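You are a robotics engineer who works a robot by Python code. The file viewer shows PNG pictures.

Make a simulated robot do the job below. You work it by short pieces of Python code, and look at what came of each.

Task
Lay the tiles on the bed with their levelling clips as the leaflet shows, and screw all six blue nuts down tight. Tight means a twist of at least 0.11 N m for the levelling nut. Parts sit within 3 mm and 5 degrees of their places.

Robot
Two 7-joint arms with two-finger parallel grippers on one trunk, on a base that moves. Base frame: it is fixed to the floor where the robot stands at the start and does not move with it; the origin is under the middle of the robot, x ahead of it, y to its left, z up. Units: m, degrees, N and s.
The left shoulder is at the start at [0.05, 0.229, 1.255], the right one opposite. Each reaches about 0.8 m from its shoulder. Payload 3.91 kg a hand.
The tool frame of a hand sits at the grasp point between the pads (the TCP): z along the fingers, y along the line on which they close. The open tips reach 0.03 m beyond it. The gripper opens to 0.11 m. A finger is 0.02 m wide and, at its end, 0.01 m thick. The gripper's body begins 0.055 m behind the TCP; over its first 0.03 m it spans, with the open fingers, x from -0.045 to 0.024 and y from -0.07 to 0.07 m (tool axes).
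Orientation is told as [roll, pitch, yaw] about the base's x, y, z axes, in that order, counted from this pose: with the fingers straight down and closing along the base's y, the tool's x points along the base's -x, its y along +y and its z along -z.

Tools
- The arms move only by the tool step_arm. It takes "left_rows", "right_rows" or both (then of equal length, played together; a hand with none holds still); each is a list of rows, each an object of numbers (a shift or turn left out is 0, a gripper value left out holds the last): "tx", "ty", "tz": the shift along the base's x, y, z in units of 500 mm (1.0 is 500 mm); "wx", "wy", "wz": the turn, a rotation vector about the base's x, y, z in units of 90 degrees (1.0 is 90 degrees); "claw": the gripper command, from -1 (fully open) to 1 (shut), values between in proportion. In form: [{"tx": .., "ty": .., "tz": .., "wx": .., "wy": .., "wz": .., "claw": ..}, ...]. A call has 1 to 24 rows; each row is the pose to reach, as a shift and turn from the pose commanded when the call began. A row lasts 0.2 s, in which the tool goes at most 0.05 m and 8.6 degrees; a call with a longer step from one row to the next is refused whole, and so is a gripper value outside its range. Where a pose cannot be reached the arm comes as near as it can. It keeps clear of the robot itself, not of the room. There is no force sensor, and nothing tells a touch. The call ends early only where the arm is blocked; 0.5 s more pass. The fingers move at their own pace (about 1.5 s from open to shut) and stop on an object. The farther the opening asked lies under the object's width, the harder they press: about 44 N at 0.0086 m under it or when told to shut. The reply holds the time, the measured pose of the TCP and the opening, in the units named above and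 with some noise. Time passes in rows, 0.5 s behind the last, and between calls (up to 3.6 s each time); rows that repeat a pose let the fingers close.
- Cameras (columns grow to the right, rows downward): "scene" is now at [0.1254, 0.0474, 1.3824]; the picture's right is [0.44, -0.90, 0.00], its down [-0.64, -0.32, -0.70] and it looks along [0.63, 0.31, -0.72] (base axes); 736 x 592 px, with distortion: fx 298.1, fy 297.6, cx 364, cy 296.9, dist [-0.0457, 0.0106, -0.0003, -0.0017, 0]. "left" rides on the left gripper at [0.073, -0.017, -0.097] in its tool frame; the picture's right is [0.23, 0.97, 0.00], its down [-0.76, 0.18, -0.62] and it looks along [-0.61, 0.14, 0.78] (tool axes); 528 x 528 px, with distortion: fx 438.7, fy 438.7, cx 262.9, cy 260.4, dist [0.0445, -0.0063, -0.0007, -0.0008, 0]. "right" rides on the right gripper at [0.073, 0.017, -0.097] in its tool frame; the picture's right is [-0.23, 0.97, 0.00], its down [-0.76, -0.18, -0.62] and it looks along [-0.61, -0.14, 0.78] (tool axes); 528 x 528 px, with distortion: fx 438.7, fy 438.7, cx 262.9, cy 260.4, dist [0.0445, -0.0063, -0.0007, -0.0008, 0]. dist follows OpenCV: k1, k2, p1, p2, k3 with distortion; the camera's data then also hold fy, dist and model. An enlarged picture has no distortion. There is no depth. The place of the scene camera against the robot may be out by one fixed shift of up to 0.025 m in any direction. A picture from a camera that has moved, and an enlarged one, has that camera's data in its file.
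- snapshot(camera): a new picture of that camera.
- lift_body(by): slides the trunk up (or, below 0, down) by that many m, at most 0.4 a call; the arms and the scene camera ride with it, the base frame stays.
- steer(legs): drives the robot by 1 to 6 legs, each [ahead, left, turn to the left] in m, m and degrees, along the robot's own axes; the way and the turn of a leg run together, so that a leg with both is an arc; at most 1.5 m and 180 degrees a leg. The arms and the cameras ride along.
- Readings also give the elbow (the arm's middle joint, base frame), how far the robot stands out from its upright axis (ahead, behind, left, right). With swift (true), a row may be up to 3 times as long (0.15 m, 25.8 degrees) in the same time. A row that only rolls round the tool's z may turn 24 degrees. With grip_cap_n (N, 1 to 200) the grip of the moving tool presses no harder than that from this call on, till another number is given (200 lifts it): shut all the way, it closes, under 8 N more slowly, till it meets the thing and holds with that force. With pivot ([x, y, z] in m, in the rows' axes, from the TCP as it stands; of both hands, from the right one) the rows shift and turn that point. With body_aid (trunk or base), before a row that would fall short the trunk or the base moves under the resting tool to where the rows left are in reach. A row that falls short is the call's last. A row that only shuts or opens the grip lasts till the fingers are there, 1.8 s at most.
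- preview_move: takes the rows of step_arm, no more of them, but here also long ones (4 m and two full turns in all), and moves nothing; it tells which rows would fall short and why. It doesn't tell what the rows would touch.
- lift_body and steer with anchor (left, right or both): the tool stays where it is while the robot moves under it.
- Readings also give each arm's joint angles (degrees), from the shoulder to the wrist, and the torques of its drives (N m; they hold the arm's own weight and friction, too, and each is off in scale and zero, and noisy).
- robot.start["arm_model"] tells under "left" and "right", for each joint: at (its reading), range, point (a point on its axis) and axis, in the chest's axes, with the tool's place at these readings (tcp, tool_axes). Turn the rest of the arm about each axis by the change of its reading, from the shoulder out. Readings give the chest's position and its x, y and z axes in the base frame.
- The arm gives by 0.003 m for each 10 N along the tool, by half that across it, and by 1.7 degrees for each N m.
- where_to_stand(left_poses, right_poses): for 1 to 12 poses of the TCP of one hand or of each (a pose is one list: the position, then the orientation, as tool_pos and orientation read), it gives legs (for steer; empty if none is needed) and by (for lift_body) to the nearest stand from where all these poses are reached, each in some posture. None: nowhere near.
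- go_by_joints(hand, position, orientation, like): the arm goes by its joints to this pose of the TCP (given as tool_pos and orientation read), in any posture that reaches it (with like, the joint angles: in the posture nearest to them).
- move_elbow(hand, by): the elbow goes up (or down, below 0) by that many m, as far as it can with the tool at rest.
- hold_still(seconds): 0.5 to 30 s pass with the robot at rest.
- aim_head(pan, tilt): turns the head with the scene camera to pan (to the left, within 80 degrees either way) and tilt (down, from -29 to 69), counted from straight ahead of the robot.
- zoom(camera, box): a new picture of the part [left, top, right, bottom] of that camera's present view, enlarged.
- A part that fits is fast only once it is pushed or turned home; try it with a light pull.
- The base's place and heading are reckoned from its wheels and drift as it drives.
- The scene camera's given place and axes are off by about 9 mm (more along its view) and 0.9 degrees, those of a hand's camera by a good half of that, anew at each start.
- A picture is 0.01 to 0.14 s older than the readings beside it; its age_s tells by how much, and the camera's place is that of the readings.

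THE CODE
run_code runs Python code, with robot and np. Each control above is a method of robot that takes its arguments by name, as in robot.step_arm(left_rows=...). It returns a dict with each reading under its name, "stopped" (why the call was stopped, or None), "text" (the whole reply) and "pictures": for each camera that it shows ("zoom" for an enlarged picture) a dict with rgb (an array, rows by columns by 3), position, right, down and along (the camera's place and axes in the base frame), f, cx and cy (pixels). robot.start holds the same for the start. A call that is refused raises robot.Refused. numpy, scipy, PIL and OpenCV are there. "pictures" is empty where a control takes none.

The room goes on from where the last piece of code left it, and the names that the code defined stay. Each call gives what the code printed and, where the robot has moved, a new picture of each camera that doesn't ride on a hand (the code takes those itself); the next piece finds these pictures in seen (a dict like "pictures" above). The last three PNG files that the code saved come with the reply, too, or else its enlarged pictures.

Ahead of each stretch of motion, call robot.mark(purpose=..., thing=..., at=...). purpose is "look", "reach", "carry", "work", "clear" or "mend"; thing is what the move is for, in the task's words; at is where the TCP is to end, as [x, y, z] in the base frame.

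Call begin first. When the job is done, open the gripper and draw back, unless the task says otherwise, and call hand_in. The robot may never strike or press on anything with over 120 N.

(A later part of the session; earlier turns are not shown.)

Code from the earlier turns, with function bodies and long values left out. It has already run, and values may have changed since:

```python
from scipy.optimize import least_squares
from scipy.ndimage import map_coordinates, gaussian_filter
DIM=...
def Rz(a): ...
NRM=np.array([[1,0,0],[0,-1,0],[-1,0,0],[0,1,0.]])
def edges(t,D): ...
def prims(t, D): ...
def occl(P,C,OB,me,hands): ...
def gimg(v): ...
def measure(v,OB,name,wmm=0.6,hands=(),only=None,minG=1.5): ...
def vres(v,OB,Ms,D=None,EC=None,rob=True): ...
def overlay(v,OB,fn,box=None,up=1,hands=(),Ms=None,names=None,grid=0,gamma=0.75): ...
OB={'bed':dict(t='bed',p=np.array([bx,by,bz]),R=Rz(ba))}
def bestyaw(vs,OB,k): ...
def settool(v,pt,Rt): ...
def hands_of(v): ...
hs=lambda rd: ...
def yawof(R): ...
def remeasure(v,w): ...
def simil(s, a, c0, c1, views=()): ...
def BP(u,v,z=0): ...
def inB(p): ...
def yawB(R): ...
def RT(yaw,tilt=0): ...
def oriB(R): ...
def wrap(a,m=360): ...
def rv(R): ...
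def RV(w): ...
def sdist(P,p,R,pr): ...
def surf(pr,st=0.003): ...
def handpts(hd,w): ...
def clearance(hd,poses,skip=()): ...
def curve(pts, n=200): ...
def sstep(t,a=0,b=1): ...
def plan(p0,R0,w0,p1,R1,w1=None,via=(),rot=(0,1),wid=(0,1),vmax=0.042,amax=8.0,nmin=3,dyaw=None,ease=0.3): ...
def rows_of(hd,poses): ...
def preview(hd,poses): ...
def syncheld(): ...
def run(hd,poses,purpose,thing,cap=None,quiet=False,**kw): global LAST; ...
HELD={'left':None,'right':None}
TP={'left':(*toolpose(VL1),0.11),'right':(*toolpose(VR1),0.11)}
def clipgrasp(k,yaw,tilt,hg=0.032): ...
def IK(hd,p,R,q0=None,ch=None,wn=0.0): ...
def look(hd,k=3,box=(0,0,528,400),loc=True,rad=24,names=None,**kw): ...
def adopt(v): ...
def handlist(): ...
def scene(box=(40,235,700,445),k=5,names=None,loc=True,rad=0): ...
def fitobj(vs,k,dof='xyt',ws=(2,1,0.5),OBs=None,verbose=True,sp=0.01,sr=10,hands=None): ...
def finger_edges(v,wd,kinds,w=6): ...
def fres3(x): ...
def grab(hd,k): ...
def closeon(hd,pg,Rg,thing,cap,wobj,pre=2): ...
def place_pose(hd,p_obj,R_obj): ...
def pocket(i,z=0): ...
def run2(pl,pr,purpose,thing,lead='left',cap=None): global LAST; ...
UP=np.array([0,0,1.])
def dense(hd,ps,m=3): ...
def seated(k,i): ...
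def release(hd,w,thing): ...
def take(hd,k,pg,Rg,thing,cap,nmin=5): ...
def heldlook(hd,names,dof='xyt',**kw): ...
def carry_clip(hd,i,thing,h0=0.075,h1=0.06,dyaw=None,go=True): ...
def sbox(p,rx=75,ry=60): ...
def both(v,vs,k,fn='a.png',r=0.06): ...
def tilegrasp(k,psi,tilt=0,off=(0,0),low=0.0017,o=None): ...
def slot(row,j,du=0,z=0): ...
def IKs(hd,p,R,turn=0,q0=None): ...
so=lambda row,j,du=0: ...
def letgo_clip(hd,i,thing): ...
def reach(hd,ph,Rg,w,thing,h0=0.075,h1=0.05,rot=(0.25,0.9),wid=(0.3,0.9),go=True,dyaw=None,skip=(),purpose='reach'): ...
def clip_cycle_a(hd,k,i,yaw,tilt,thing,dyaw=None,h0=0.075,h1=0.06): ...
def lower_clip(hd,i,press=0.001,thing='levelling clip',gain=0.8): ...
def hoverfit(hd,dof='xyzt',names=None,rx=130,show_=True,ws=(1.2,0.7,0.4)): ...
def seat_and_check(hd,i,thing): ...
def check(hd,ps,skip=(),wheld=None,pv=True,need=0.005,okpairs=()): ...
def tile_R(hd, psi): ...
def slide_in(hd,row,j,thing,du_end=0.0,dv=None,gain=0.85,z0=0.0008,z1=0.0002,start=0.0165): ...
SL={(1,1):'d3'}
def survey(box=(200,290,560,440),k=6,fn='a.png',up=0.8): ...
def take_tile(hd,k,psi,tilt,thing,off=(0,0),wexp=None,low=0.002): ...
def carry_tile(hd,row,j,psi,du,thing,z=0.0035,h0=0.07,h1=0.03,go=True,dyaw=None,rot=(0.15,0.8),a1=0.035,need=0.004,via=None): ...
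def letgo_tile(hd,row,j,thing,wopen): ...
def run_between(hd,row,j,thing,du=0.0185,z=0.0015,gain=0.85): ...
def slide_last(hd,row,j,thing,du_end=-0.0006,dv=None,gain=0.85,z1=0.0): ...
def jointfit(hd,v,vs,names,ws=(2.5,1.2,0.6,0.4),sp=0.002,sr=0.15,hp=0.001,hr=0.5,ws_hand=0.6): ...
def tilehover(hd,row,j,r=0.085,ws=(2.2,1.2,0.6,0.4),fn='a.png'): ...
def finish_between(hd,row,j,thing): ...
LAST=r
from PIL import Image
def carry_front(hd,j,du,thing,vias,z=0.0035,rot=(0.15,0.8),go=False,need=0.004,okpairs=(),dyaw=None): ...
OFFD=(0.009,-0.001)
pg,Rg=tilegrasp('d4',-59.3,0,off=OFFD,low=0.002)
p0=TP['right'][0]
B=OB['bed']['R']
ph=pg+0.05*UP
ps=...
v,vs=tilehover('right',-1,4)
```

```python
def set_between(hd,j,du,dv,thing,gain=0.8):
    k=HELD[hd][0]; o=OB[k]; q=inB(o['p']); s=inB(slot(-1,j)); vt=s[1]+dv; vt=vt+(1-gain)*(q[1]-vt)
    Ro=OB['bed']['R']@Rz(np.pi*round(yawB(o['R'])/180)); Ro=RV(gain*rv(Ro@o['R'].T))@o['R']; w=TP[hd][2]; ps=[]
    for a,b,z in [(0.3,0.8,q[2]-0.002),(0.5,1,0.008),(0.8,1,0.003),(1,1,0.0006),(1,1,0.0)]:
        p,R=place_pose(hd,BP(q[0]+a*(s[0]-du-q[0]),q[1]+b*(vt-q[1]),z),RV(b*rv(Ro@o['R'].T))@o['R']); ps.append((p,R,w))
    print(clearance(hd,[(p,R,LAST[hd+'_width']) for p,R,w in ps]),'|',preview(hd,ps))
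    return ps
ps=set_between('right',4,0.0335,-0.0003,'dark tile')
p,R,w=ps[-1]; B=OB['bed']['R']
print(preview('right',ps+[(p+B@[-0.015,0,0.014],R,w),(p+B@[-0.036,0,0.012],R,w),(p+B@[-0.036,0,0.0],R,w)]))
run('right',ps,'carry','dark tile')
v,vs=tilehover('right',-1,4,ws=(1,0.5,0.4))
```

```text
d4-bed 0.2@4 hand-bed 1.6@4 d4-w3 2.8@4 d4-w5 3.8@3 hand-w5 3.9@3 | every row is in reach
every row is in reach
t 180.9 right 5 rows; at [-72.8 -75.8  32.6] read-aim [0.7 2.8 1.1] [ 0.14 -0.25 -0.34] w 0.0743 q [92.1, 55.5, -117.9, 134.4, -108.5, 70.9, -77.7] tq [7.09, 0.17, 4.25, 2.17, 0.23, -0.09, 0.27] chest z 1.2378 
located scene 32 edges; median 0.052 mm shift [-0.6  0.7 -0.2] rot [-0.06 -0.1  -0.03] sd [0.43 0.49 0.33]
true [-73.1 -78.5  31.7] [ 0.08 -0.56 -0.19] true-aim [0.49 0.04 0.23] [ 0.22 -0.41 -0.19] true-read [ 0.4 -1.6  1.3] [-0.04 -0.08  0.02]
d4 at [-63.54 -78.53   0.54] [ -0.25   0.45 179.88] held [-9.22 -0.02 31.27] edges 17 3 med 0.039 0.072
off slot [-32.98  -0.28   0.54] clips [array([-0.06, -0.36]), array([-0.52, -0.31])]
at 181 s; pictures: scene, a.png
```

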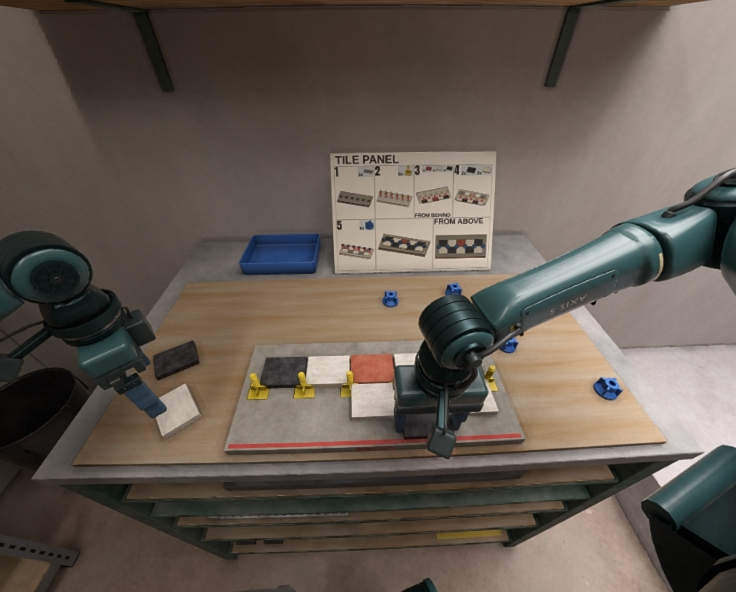

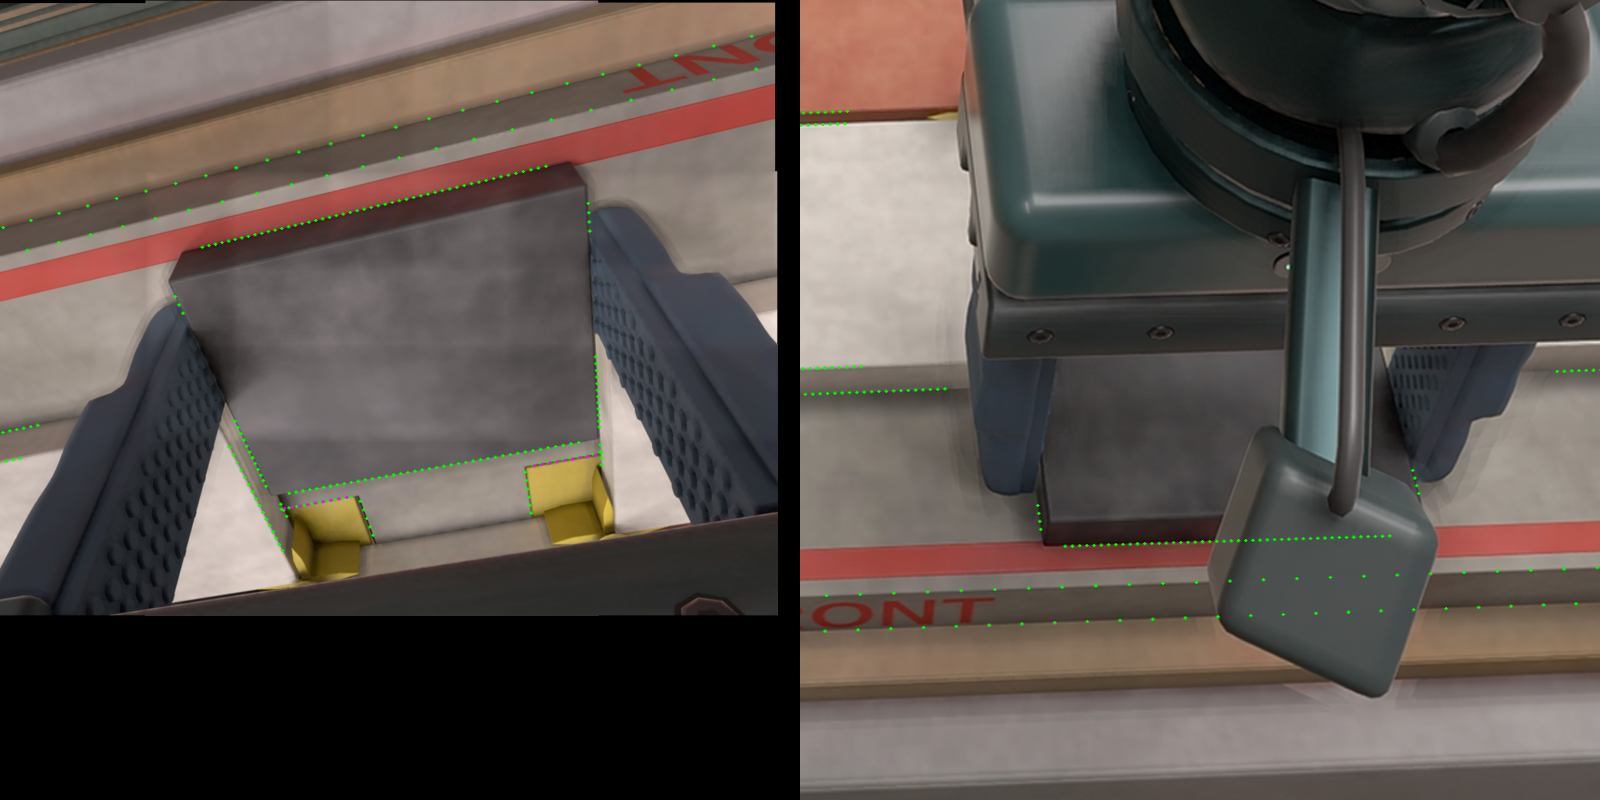

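```python
def behind(hd,j,thing):
    k=HELD[hd][0]; o=OB[k]; p,R,w=TP[hd]; B=OB['bed']['R']; q=inB(p); t=inB(o['p'])
    HELD[hd]=None; run(hd,[(p,R,0.084)],'clear',thing,quiet=True)
    OB[k]=dict(t=o['t'],p=np.r_[o['p'][:2],OB['bed']['p'][2]],R=Rz(yawof(o['R'])),ontable=False); SL[-1,j]=k
    ub=t[0]-DIM['TW']/2-0.01-0.0045; R1=RT(0,0); d=ub-q[0]
    ps=[(BP(q[0]+a*d,t[1],z),RV(b*rv(R1@R.T))@R,w_) for a,z,b,w_ in[(0.08,0.043,0.2,0.084),(0.3,0.048,0.5,0.084),(0.6,0.048,0.8,0.07),(0.88,0.045,1,0.052),(1,0.039,1,0.052),(1,0.0328,1,0.052)]]
    check(hd,ps,need=0.002); run(hd,ps,'reach',thing)
    names=[n for n in OB if n!=k and OB[n]['t']!='nut']
    v=look(hd,names=names,sp=0.002,sr=0.25); adopt(v); fitobj([v],k,dof='xyt',ws=(1,0.5),sp=0.001,sr=1)
    print('off slot',np.round((inB(OB[k]['p'])-inB(slot(-1,j)))*1000,2)); overlay(v,OB,'a.png',up=0.7,hands=hands_of(v)); return v
v=behind('right',4,'dark tile')
```

```text
right 6 rows; clear: hand-d4 2.3@12 hand-bed 3.1@17 hand-w5 4.3@0 hand-w3 4.8@0 hand-board 20.4@17 | every row is in reach
t 183.1 right 6 rows; at [-107.2  -76.4   33.5] read-aim [-0.1  2.1  0.7] [-0.1   0.3   0.16] w 0.0519 q [91.8, 54.1, -119.3, 139.8, -111.0, 71.5, -71.0] tq [7.49, 1.09, 4.08, 2.21, 0.29, -0.11, 0.14] chest z 1.2361 
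located right 6 edges; median 0.065 mm shift [-0.1  0.8 -0.5] rot [-0.26  0.18 -0.02] sd [0.45 0.47 0.65]
true [-107.3  -78.    32.1] [-0.19  0.25 -0.02] true-aim [-0.23  0.49 -0.72] [-0.19  0.25 -0.02] true-read [-1.  -0.1 -0.6] [-0.26  0.1  -0.18]
d4 at [-63.84 -78.67   0.  ] ori [  0.     0.   179.76] moved [-0.3  -0.15  0.  ] [ 0.    0.   -0.12] edges [2] pts 71 med 0.019 sd [0.09 0.06 0.25]
off slot [-33.27  -0.43   0.  ]
at 183 s; pictures: scene, a.png
```

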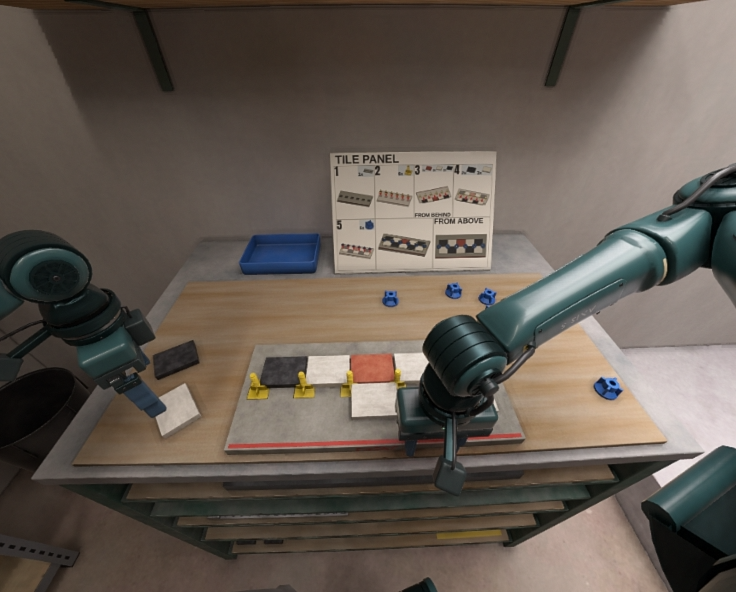

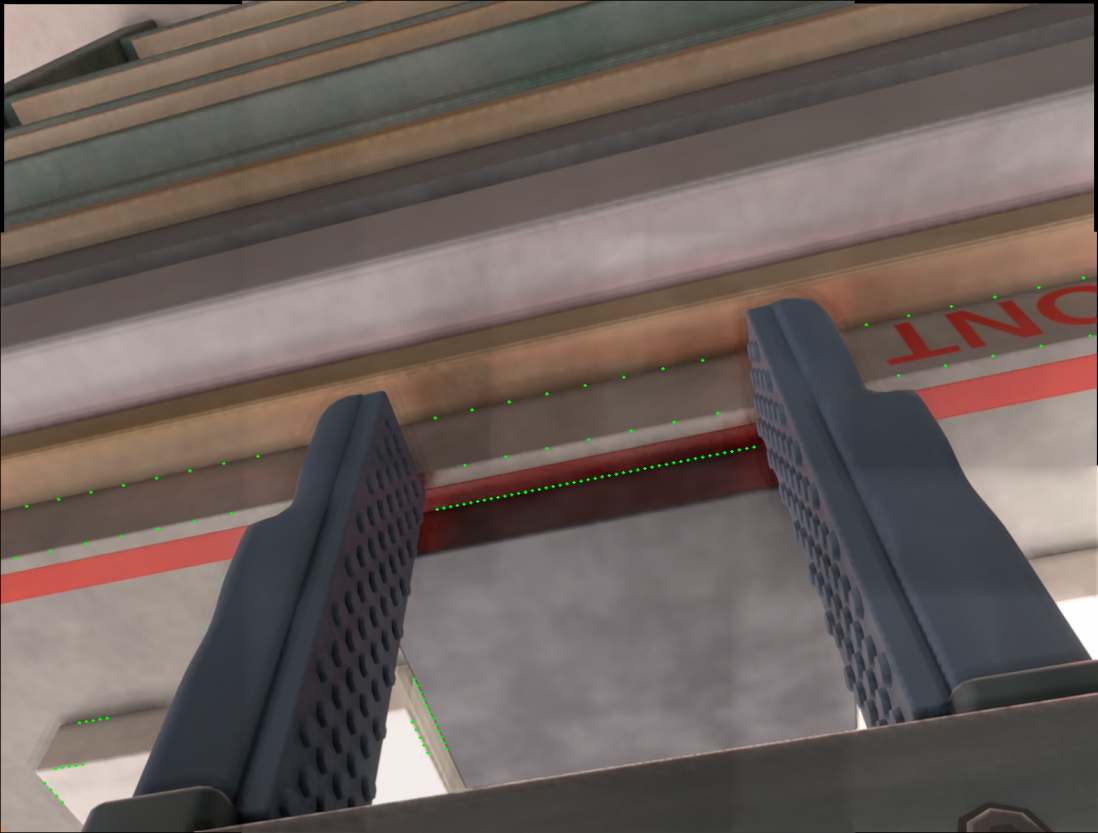

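```python
def push_home(hd,j,thing,extra=0.0):
    k=SL[-1,j]; p,R,w=TP[hd]; q=inB(p); t=inB(OB[k]['p']); s=inB(slot(-1,j)); ue=s[0]-DIM['TW']/2-0.01+extra; R1=RT(0,0)
    ps=[(BP(q[0]+a*(ue-q[0]),q[1]+min(1,3*a)*0.6*(t[1]-q[1]),q[2]+min(1,5*a)*(0.0328-q[2])),RV(min(1,4*a)*0.7*rv(R1@R.T))@R,w) for a in(0.1,0.27,0.45,0.62,0.77,0.89,0.97,1)]
    print(preview(hd,ps)); run(hd,ps,'work',thing)
    OB[k]['p']=BP(s[0],t[1],0)
    names=[n for n in OB if n!=k and OB[n]['t']!='nut']
    v=look(hd,names=names,sp=0.002,sr=0.25); adopt(v); fitobj([v],k,dof='xyt',ws=(2,1,0.5),sp=0.002,sr=1)
    print('off slot',np.round((inB(OB[k]['p'])-inB(slot(-1,j)))*1000,2)); overlay(v,OB,'a.png',up=0.7,hands=hands_of(v)); return v
v=push_home('right',4,'dark tile')
```

```text
every row is in reach
t 184.9 right 8 rows; at [-69.5 -77.6  33.1] read-aim [0.  0.8 0.3] [0.06 0.12 0.17] w 0.0519 q [93.0, 55.8, -118.2, 133.5, -106.7, 70.4, -79.7] tq [8.62, 1.01, 4.77, 1.49, 0.02, -0.07, 0.12] chest z 1.2361 
located right 10 edges; median 0.071 mm shift [ 0.2 -0.8 -0.1] rot [0.06 0.09 0.1 ] sd [0.29 0.25 0.24]
true [-69.7 -79.   32.6] [0.03 0.15 0.09] true-aim [-0.11 -0.56 -0.17] [0.08 0.07 0.1 ] true-read [ 0.1 -0.7  0.6] [-0.02 -0.12 -0.  ]
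d4 at [-29.63 -78.98   0.  ] ori [  0.     0.   179.92] moved [ 0.94 -0.3   0.  ] [0.   0.   0.16] edges [2] pts 71 med 0.018 sd [0.09 0.06 0.26]
off slot [ 0.94 -0.73  0.  ]
at 185 s; pictures: scene, a.png
```

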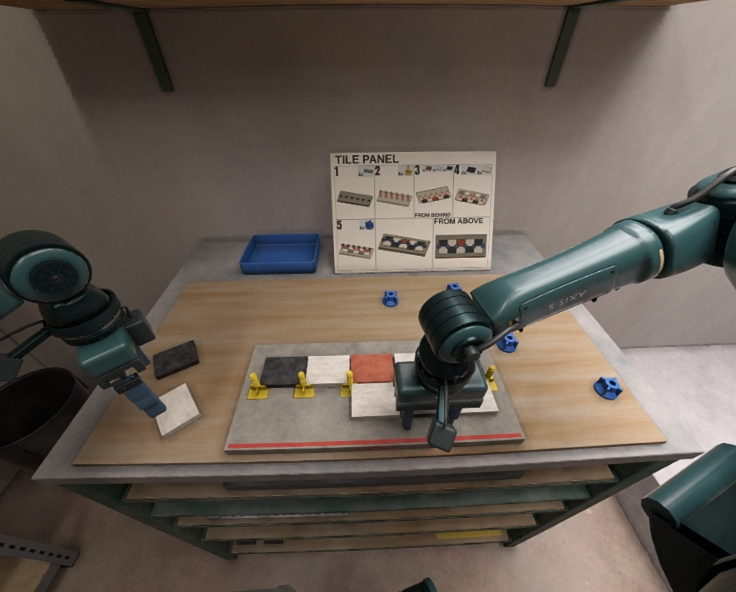

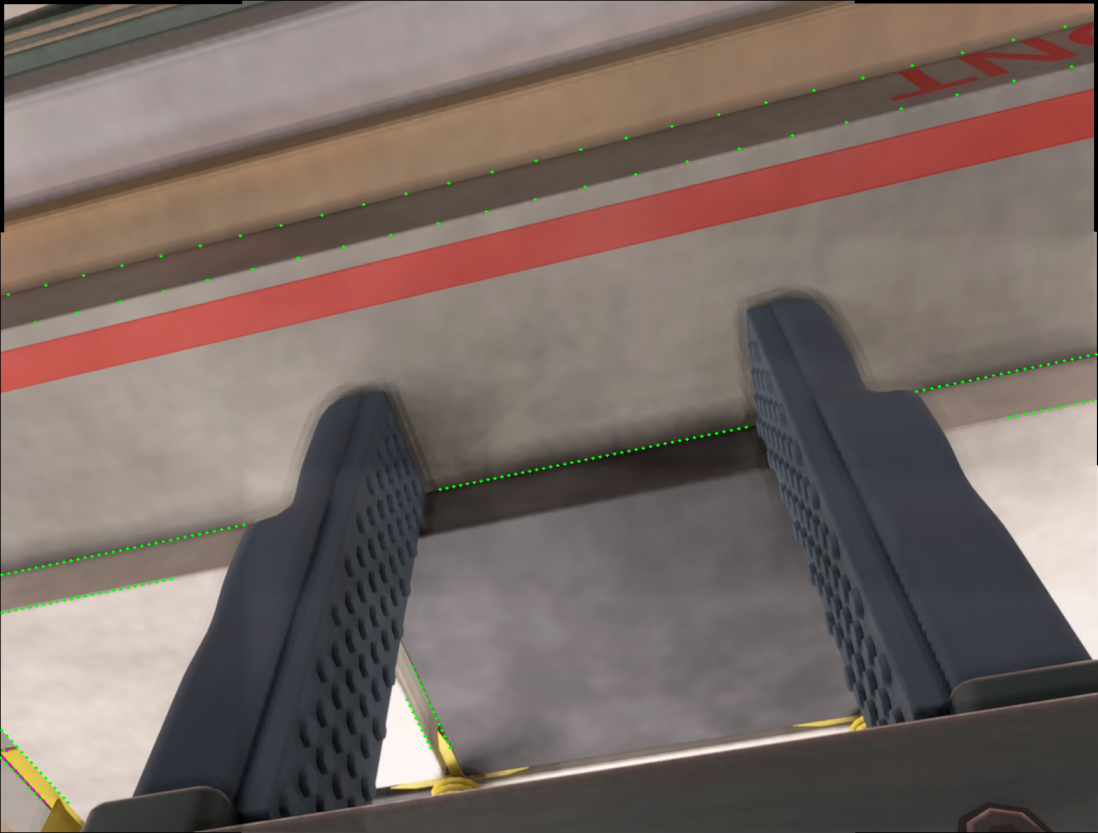

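```python
vs=scene(box=(370,275,640,410),k=6,names=[n for n in OB if OB[n]['t']!='nut'])
for n in ['n1','n2','n3','n4','n5','n6']:
    print(n,bestyaw([vs],OB,n)); fitobj([vs],n,ws=(1,0.5),sp=0.002,sr=5)
def crops(v,names,r=0.028,S=400,ov=True):
    ims=[]
    for k in names:
        c=OB[k]['p']+0.012*UP; uv=v.proj(c); s=r*v.f/((c-v.pos)@v.R[:,2]); im=overlay(v,OB,None,box=[uv[0]-s,uv[1]-s,uv[0]+s,uv[1]+s],up=S/2/s,hands=hands_of(v),names=None if ov else [])
        cc=np.zeros((S,S,3),np.uint8); cc[:min(S,im.shape[0]),:min(S,im.shape[1])]=im[:S,:S]; ims.append(cc)
    return ims
ims=crops(vs,['n1','n2','n3','n4','n5','n6'],S=500); Image.fromarray(np.vstack([np.hstack(ims[:3]),np.hstack(ims[3:])])).save('a.png')
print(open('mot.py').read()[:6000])
```

```text
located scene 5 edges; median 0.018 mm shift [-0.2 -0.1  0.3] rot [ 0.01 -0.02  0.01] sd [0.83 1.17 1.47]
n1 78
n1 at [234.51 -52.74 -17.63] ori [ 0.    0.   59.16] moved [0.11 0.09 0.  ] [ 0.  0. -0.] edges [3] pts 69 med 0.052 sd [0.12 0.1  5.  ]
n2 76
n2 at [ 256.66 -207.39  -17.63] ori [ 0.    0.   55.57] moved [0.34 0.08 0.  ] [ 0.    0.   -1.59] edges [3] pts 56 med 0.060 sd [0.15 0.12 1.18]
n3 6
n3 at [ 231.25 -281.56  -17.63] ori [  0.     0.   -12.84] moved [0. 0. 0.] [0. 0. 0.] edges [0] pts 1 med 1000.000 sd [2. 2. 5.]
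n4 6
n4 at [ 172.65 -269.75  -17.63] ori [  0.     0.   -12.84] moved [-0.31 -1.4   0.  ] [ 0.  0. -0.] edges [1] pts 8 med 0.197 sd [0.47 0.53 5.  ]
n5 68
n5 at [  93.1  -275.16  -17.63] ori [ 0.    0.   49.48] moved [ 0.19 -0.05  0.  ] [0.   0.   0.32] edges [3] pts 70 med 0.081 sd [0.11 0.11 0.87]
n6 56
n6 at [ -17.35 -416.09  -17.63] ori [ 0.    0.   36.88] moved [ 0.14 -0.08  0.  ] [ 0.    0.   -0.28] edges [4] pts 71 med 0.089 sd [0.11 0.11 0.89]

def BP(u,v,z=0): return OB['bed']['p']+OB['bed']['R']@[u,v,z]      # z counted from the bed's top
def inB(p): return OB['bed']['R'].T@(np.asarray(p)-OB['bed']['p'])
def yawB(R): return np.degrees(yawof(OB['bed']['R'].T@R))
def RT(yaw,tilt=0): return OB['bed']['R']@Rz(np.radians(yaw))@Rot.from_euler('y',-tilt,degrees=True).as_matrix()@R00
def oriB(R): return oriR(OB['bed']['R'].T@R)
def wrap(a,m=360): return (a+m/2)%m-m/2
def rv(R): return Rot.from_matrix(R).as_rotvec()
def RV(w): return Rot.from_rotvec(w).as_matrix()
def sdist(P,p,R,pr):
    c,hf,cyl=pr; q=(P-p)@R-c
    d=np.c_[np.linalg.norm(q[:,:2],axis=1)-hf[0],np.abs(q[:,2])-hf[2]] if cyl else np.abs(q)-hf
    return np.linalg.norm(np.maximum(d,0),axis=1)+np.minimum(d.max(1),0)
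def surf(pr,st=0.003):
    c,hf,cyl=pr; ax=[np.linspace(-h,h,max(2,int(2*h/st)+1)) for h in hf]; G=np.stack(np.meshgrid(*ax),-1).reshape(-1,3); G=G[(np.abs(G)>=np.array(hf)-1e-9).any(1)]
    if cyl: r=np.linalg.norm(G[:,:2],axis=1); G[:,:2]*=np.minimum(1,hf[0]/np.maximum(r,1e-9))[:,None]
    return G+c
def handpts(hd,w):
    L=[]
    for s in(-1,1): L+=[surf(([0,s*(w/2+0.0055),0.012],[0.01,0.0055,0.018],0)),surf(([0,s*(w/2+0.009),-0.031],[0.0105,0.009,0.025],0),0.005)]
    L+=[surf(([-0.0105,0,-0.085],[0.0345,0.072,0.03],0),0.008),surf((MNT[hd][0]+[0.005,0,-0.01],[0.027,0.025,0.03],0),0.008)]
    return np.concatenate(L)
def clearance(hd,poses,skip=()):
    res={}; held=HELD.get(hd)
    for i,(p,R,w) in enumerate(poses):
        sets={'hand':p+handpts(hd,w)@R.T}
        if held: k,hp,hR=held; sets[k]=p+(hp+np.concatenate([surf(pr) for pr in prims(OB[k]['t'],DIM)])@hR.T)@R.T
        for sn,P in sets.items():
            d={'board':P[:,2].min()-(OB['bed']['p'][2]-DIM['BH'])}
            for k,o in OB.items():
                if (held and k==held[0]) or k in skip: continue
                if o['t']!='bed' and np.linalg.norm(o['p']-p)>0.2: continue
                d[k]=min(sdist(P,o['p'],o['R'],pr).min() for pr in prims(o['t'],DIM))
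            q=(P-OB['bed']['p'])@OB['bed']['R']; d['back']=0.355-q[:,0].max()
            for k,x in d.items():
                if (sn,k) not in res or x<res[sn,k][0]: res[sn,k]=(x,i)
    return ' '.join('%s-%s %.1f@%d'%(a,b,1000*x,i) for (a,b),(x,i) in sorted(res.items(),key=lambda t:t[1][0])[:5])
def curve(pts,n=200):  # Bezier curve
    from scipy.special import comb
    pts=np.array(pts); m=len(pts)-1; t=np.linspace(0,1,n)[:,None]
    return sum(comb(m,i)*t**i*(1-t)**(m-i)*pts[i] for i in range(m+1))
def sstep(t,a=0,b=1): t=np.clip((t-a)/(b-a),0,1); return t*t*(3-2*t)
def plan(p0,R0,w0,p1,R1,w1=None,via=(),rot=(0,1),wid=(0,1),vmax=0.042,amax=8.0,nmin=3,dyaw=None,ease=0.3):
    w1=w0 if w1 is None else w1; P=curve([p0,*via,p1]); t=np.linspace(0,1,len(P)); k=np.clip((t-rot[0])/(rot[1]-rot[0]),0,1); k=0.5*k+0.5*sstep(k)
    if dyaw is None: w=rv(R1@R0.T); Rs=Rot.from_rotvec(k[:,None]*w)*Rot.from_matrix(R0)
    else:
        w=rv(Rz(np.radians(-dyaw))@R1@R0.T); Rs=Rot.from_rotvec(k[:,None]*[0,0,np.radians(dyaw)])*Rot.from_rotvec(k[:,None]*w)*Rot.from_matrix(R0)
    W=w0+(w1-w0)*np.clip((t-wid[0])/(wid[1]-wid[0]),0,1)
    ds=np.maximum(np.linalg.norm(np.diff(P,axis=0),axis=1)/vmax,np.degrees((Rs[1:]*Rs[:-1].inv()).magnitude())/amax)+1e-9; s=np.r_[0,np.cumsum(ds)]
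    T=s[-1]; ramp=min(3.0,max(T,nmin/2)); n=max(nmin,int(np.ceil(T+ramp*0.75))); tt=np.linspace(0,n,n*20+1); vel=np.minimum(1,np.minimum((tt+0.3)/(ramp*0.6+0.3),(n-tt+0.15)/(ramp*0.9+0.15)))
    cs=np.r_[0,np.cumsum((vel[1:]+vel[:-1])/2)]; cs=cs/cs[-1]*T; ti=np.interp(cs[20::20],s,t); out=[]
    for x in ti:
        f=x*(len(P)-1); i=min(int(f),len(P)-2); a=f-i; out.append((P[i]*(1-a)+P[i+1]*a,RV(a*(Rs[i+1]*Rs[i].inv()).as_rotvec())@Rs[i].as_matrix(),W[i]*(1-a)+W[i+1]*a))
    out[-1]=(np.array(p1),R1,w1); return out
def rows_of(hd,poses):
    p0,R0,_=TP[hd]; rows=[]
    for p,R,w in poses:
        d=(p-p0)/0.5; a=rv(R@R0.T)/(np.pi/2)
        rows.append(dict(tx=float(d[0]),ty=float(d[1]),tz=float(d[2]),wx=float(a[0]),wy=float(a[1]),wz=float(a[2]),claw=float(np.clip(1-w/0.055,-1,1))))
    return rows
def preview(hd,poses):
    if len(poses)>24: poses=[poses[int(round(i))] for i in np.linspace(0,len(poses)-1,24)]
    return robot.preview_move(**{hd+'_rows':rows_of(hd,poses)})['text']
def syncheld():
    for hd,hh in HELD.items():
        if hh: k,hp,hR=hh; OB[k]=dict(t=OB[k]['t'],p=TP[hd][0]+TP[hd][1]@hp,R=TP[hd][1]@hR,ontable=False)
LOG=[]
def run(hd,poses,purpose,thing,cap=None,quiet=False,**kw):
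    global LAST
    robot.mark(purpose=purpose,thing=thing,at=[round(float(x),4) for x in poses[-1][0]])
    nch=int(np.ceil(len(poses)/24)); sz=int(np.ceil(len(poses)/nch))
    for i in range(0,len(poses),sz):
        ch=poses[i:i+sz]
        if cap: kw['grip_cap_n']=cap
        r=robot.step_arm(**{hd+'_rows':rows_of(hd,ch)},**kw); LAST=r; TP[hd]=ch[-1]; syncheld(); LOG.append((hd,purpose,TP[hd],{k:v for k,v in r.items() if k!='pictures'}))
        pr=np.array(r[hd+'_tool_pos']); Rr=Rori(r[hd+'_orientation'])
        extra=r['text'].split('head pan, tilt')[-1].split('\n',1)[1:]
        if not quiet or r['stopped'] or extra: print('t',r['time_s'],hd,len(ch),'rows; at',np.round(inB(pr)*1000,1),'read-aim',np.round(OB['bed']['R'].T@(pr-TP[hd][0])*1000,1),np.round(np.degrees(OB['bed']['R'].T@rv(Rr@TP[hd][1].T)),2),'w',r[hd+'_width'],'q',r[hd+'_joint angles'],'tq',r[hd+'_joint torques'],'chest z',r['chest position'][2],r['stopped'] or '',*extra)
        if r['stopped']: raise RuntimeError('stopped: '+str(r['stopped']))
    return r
at 185 s; pictures: a.png
```

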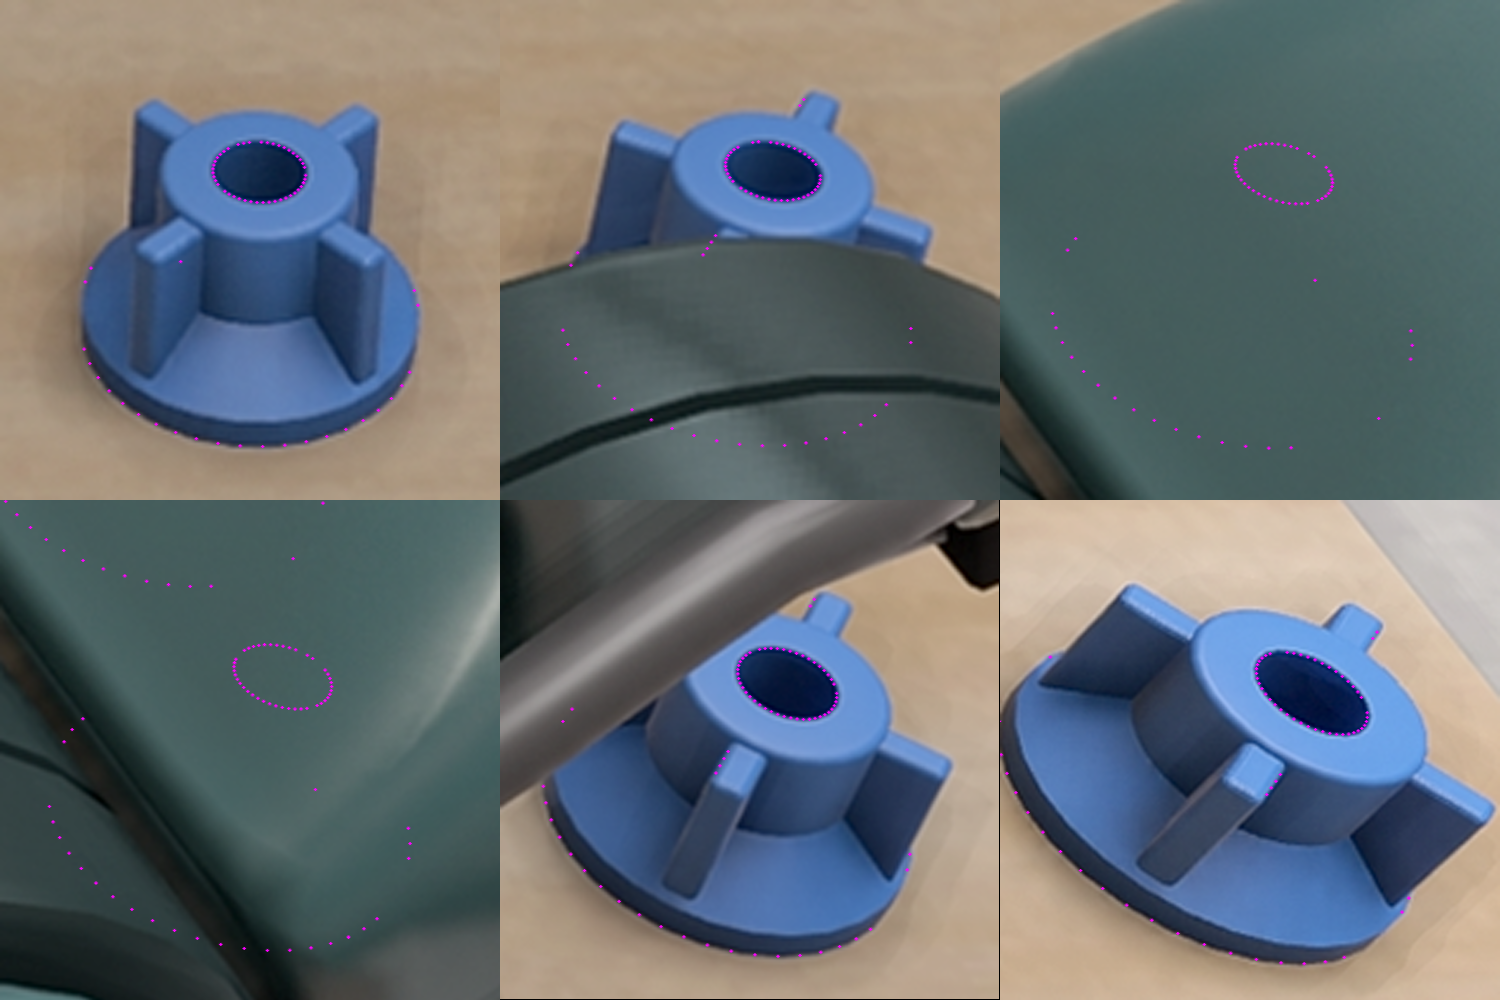

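```python
B=OB['bed']['R']
for n,(u_,v_,y_) in dict(n1=(234.5,-52.8,40.6),n2=(256.4,-207.5,56),n3=(231.2,-281.6,2.7),n4=(173,-268.3,35.4)).items():
    OB[n]=dict(t='nut',p=BP(u_/1000,v_/1000,-DIM['BH']),R=B@Rz(np.radians(y_)))
if '_edges0' not in globals(): _edges0=edges; _prims0=prims
def edges(t,D):
    E=_edges0(t,D)
    if t=='nut':
        for i in range(4):
            n=NRM[i]; s=NRM[(i+1)%4]
            for sg in(1,-1):
                a=n*(D['NB']+0.001)+sg*s*(D['WT']/2-0.0001)+[0,0,D['WH']-0.0001]; b=n*(D['NW']-0.001)+sg*s*(D['WT']/2-0.0001)+[0,0,D['WH']-0.0001]
                E['w%d%d'%(i,sg)]=('l',a,b,'all',sg*s)
                c=n*(D['NW']-0.0001)+sg*s*(D['WT']/2-0.0001)
                E['wv%d%d'%(i,sg)]=('l',c+[0,0,0.007],c+[0,0,D['WH']-0.001],'all',sg*s)
        E['wh']=('c',np.array([0,0,D['NH']-0.0002]),D['NB']-0.0002,'back',None)
    return E
def prims(t,D):
    if t=='nut': return [([0,0,D['NH']/2],[D['NB'],D['NB'],D['NH']/2],1),([0,0,D['WH']/2],[D['NW'],D['WT']/2,D['WH']/2],0),([0,0,D['WH']/2],[D['WT']/2,D['NW'],D['WH']/2],0),([0,0,D['NT']/2],[D['NF'],D['NF'],D['NT']/2],1)]
    return _prims0(t,D)
def wingscore(v,k,R):
    o=dict(OB[k]); o['R']=R; O2=dict(OB); O2[k]=o; g=gimg(v); H,W=v.rgb.shape[:2]; S=[]
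    for eid,e in edges('nut',DIM).items():
        if eid[0]!='w' or eid=='wh': continue
        P=o['p']+(e[1]+np.linspace(0.1,0.9,6)[:,None]*(e[2]-e[1]))@R.T; P=P[~occl(P,v.pos,O2,k,hands_of(v))]
        if len(P)==0: continue
        uv=v.proj(P); t=v.proj(P+1e-4*(R@(e[2]-e[1]))/np.linalg.norm(e[2]-e[1]))-uv; t/=np.linalg.norm(t,axis=1)[:,None]; nn=np.c_[-t[:,1],t[:,0]]*max(1.2,0.0005*v.f/np.linalg.norm(v.pos-o['p']))
        f=lambda Q:np.stack([map_coordinates(c,[Q[:,1],Q[:,0]],order=1,mode='nearest') for c in g],-1)
        S+=list(np.minimum(np.linalg.norm(f(uv+nn)-f(uv-nn),axis=1),30))
    return np.mean(S) if S else 0
def nutyaw(views,k,verbose=True):
    R0=OB[k]['R']; A=np.arange(-45,45,2.); sc=np.array([sum(wingscore(v,k,R0@Rz(np.radians(a))) for v in views) for a in A]); a=A[np.argmax(sc)]
    OB[k]=dict(OB[k]); OB[k]['R']=R0@Rz(np.radians(a))
    if verbose: print(k,'yaw',round(yawB(OB[k]['R'])%90,1),'score %.1f median %.1f'%(sc.max(),np.median(sc)))
for n in ['n1','n5','n6']:
    nutyaw([vs],n); fitobj([vs],n,ws=(0.8,0.5),sp=0.002,sr=5)
ims=crops(vs,['n1','n5','n6'],S=550); Image.fromarray(np.hstack(ims)).save('a.png')
```

```text
n1 yaw 39.6 score 27.6 median 10.2
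n1 at [234.61 -52.77 -17.63] ori [ 0.    0.   40.57] moved [0.11 0.03 0.  ] [0.   0.   0.97] edges [17] pts 151 med 0.092 sd [0.09 0.06 0.33]
n5 yaw 48.5 score 24.9 median 8.9
n5 at [  93.14 -275.17  -17.63] ori [ 0.    0.   49.59] moved [ 0.04 -0.01  0.  ] [0.   0.   1.11] edges [9] pts 110 med 0.083 sd [0.09 0.09 0.46]
n6 yaw 35.9 score 24.5 median 5.4
n6 at [ -17.3  -416.19  -17.63] ori [ 0.    0.   36.62] moved [ 0.05 -0.1   0.  ] [0.   0.   0.74] edges [12] pts 131 med 0.116 sd [0.09 0.09 0.39]
at 185 s; pictures: a.png
```

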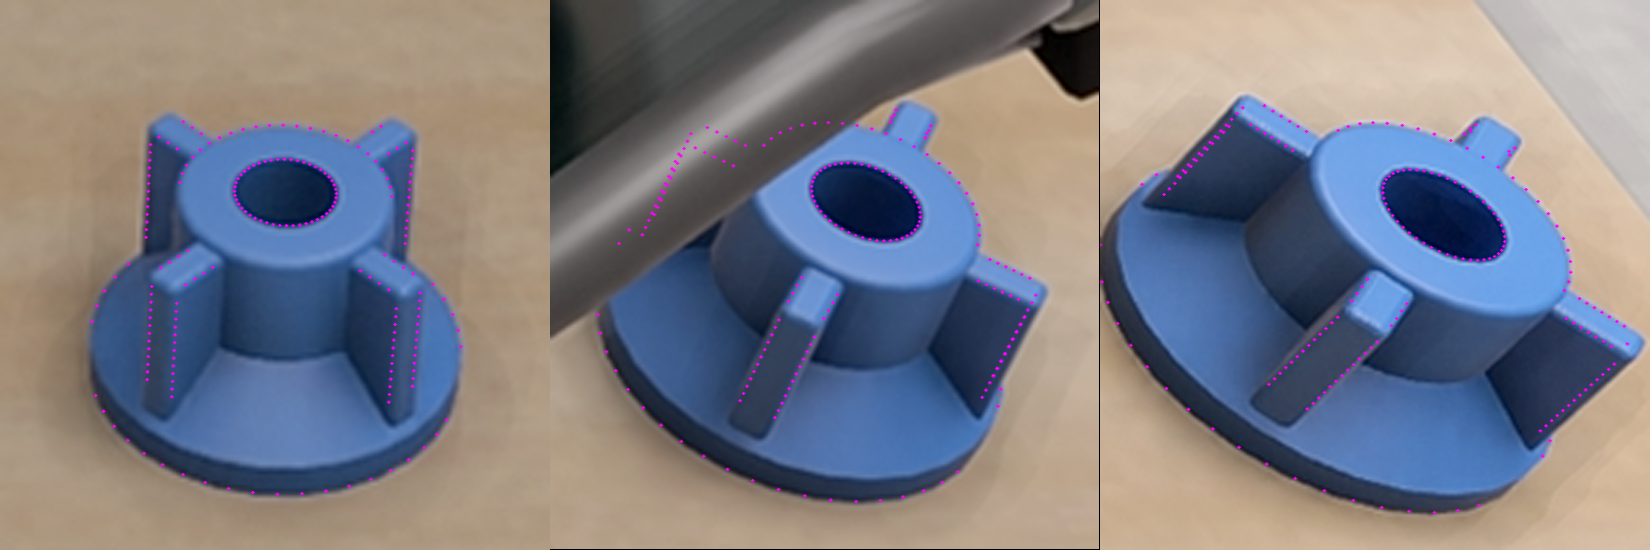

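```python
for nw in (17.3,17.6,17.9,18.2,18.5,18.8):
    DIM['NW']=nw/1000; print(nw,[round(wingscore(vs,n,OB[n]['R']),1) for n in ['n1','n5','n6']])
DIM['NW']=0.0183
for it in range(3):
    Ms=sum([measure(vs,OB,n,0.6,hands_of(vs)) for n in ['n1','n6']],[])
    ks=['NW','WT','WH','NB']; d0=np.array([DIM[k] for k in ks])
    def f(x):
        for k,d in zip(ks,d0+x): DIM[k]=float(d)
        return np.r_[vres(vs,OB,Ms),x/0.001]
    x=least_squares(f,np.zeros(4),x_scale=1e-3).x; f(x); print({k:round(DIM[k]*1000,2) for k in ks})
    for n in ['n1','n5','n6']: fitobj([vs],n,ws=(0.5,),sp=0.002,sr=5,verbose=it==2)
ims=crops(vs,['n1','n5','n6'],S=550); Image.fromarray(np.hstack(ims)).save('a.png')
```

```text
17.3 [np.float32(27.5), np.float32(23.9), np.float32(24.8)]
17.6 [np.float32(28.1), np.float32(24.7), np.float32(28.2)]
17.9 [np.float32(28.3), np.float32(24.8), np.float32(28.5)]
18.2 [np.float32(28.0), np.float32(25.1), np.float32(28.5)]
18.5 [np.float32(26.9), np.float32(25.2), np.float32(28.4)]
18.8 [np.float32(25.2), np.float32(24.4), np.float32(24.3)]
{'NW': 17.9, 'WT': 3.77, 'WH': 22.53, 'NB': 10.84}
{'NW': 17.89, 'WT': 3.78, 'WH': 22.57, 'NB': 10.87}
{'NW': 17.88, 'WT': 3.81, 'WH': 22.59, 'NB': 10.88}
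n1 at [234.54 -52.74 -17.63] ori [ 0.    0.   40.63] moved [-0.01  0.    0.  ] [0.   0.   0.02] edges [18] pts 153 med 0.062 sd [0.09 0.06 0.29]
n5 at [  93.06 -275.21  -17.63] ori [ 0.    0.   49.13] moved [-0.01  0.    0.  ] [ 0.    0.   -0.02] edges [13] pts 126 med 0.077 sd [0.09 0.07 0.32]
n6 at [ -17.3  -416.06  -17.63] ori [ 0.    0.   36.75] moved [-0.01  0.01  0.  ] [ 0.  0. -0.] edges [15] pts 148 med 0.081 sd [0.08 0.08 0.32]
at 185 s; pictures: a.png
```

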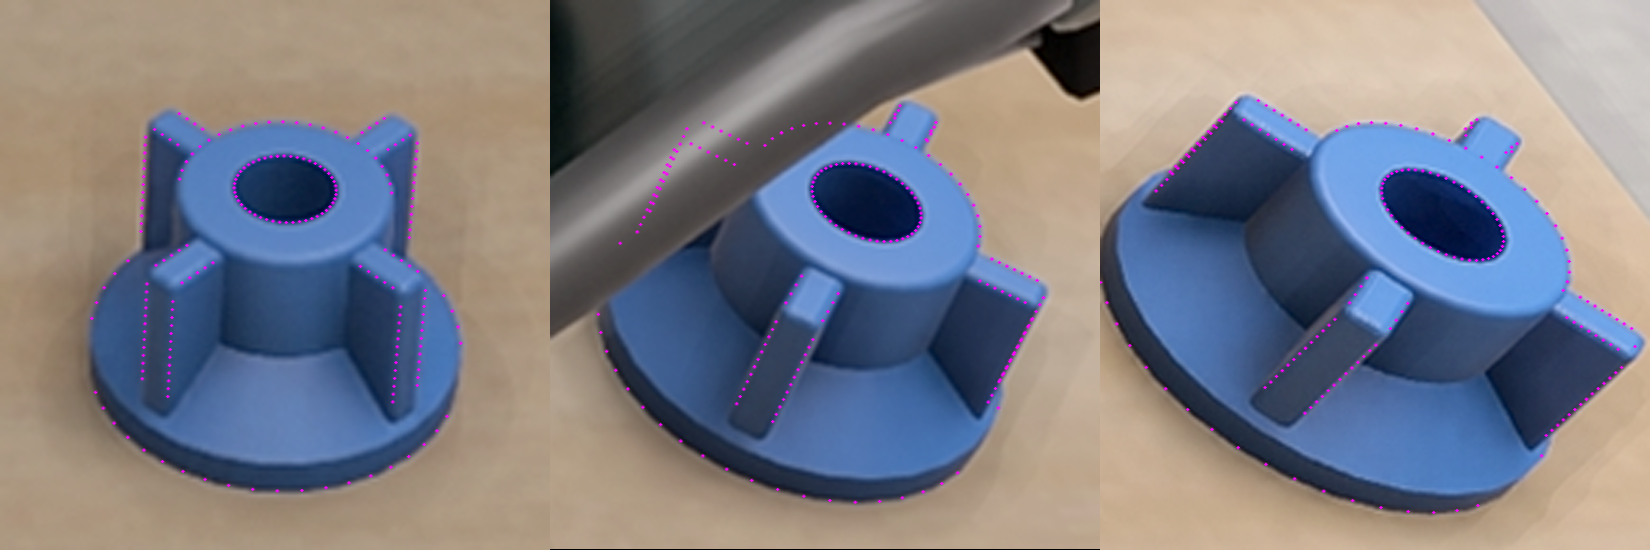

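```python
GH=0.0375  # TCP above a nut's underside
def nutgrasp(k,psi_near):
    o=OB[k]; y=yawB(o['R']); psi=psi_near+wrap(y-psi_near,90); return o['p']+GH*UP,RT(psi,0),psi
pg,Rg,psi=nutgrasp('n5',-40); print(psi,clearance('right',[(pg,Rg,0.052)]))
p0=TP['right'][0]; B=OB['bed']['R']; ph=pg+0.035*UP
ps=plan(*TP['right'],ph,Rg,0.052,via=[p0+B@[-0.014,0,0.02],p0+B@[-0.012,0,0.085],p0+B@[0.01,-0.03,0.085],ph+B@[-0.05,0.05,0.06],ph+0.035*UP],rot=(0.25,0.9))
for p,R,w in ps: print(np.round(inB(p)*1000,1),np.round(oriB(R),1),round(w,3))
check('right',ps,need=0.004,okpairs=[('hand','d4')])
print({k:round(float(x[0])*1000,1) for k,x in CLR.items() if x[0]<0.03})
run('right',ps,'reach','blue nut')
vs=survey(box=(220,320,560,450),fn='b.png')
v=look('left',names=[n for n in OB if OB[n]['t']!='nut']); adopt(v); overlay(v,OB,'a.png',up=0.6,hands=hands_of(v));
```

```text
-40.868579152914464 hand-board 7.5@0 hand-n5 8.1@0 hand-bed 17.7@0 hand-n4 31.6@0 hand-c5 51.6@0
[-75.1 -79.4  47.1] [0.  0.1 0.1] 0.052
[-72.3 -88.9  79.4] [0.  0.1 0. ] 0.052
[ -51.  -115.5   99.9] [ 0.   0.1 -7.4] 0.052
[ -24.8 -145.9  106.1] [  0.    0.1 -15. ] 0.052
[   2.2 -176.5  106.1] [ -0.    0.1 -21.9] 0.052
[  29.3 -206.7  101.9] [ -0.    0.  -28.4] 0.052
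[  56.3 -236.2   93.6] [ -0.    0.  -34.4] 0.052
[  79.9 -261.5   80. ] [ -0.    0.  -39.6] 0.052
[  91.6 -273.7   63.9] [  0.    0.  -40.9] 0.052
[  93.1 -275.2   54.9] [  0.    0.  -40.9] 0.052
right 10 rows; clear: hand-d4 2.8@0 hand-w5 4.5@0 hand-w3 4.7@0 hand-bed 7.7@0 hand-n5 21.5@29 | every row is in reach
{('hand', 'board'): 25.0, ('hand', 'bed'): 7.7, ('hand', 'd4'): 2.8, ('hand', 'w3'): 4.7, ('hand', 'w5'): 4.5, ('hand', 'n5'): 21.5}
t 187.4 right 10 rows; at [  93.  -273.9   55.4] read-aim [-0.1  1.3  0.6] [ 0.09 -0.21  0.03] w 0.0519 q [96.5, 81.6, -112.9, 103.6, -93.0, 73.5, -96.5] tq [7.24, -0.85, 6.06, 1.13, 0.17, 0.01, 0.22] chest z 1.238 
located scene 32 edges; median 0.056 mm shift [-0.3  0.   0.1] rot [ 0.   -0.04 -0.01] sd [0.3  0.38 0.25]
d3 (1, 1) off [0.95 0.18] -0.1 | d2 (1, 5) off [ 0.47 -0.96] 0.03 | r (1, 3) off [0.72 0.5 ] 0.27 | w2 (1, 2) off [0.27 0.03] -0.34 | w4 (1, 4) off [ 0.36 -0.86] 0.14 | w3 (-1, 3) off [ 0.63 -0.72] 0.25 | w5 (-1, 5) off [ 0.05 -1.13] 0.08 | d4 (-1, 4) off [ 0.9  -0.83] 0.14 | 
c1 [0.26 0.06] c2 [ 0.25 -0.07] c3 [-0.25  0.19] c4 [ 0.1  -0.34] c6 [ 0.18 -0.39] c5 [ 0.07 -0.59] 
located left 19 edges; median 0.040 mm shift [-0.2  0.   0.1] rot [ 0.01 -0.02  0.03] sd [0.24 0.16 0.24]
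true [-33.8 335.1  99.5] [ -0.03  -0.21 -51.88] true-aim [-0.16  0.13  0.1 ] [ 0.   -0.02  0.03] true-read [ 0.5  1.8 -0.6] [ 0.14  0.04 -0.17]
at 187 s; pictures: scene, b.png, a.png
```

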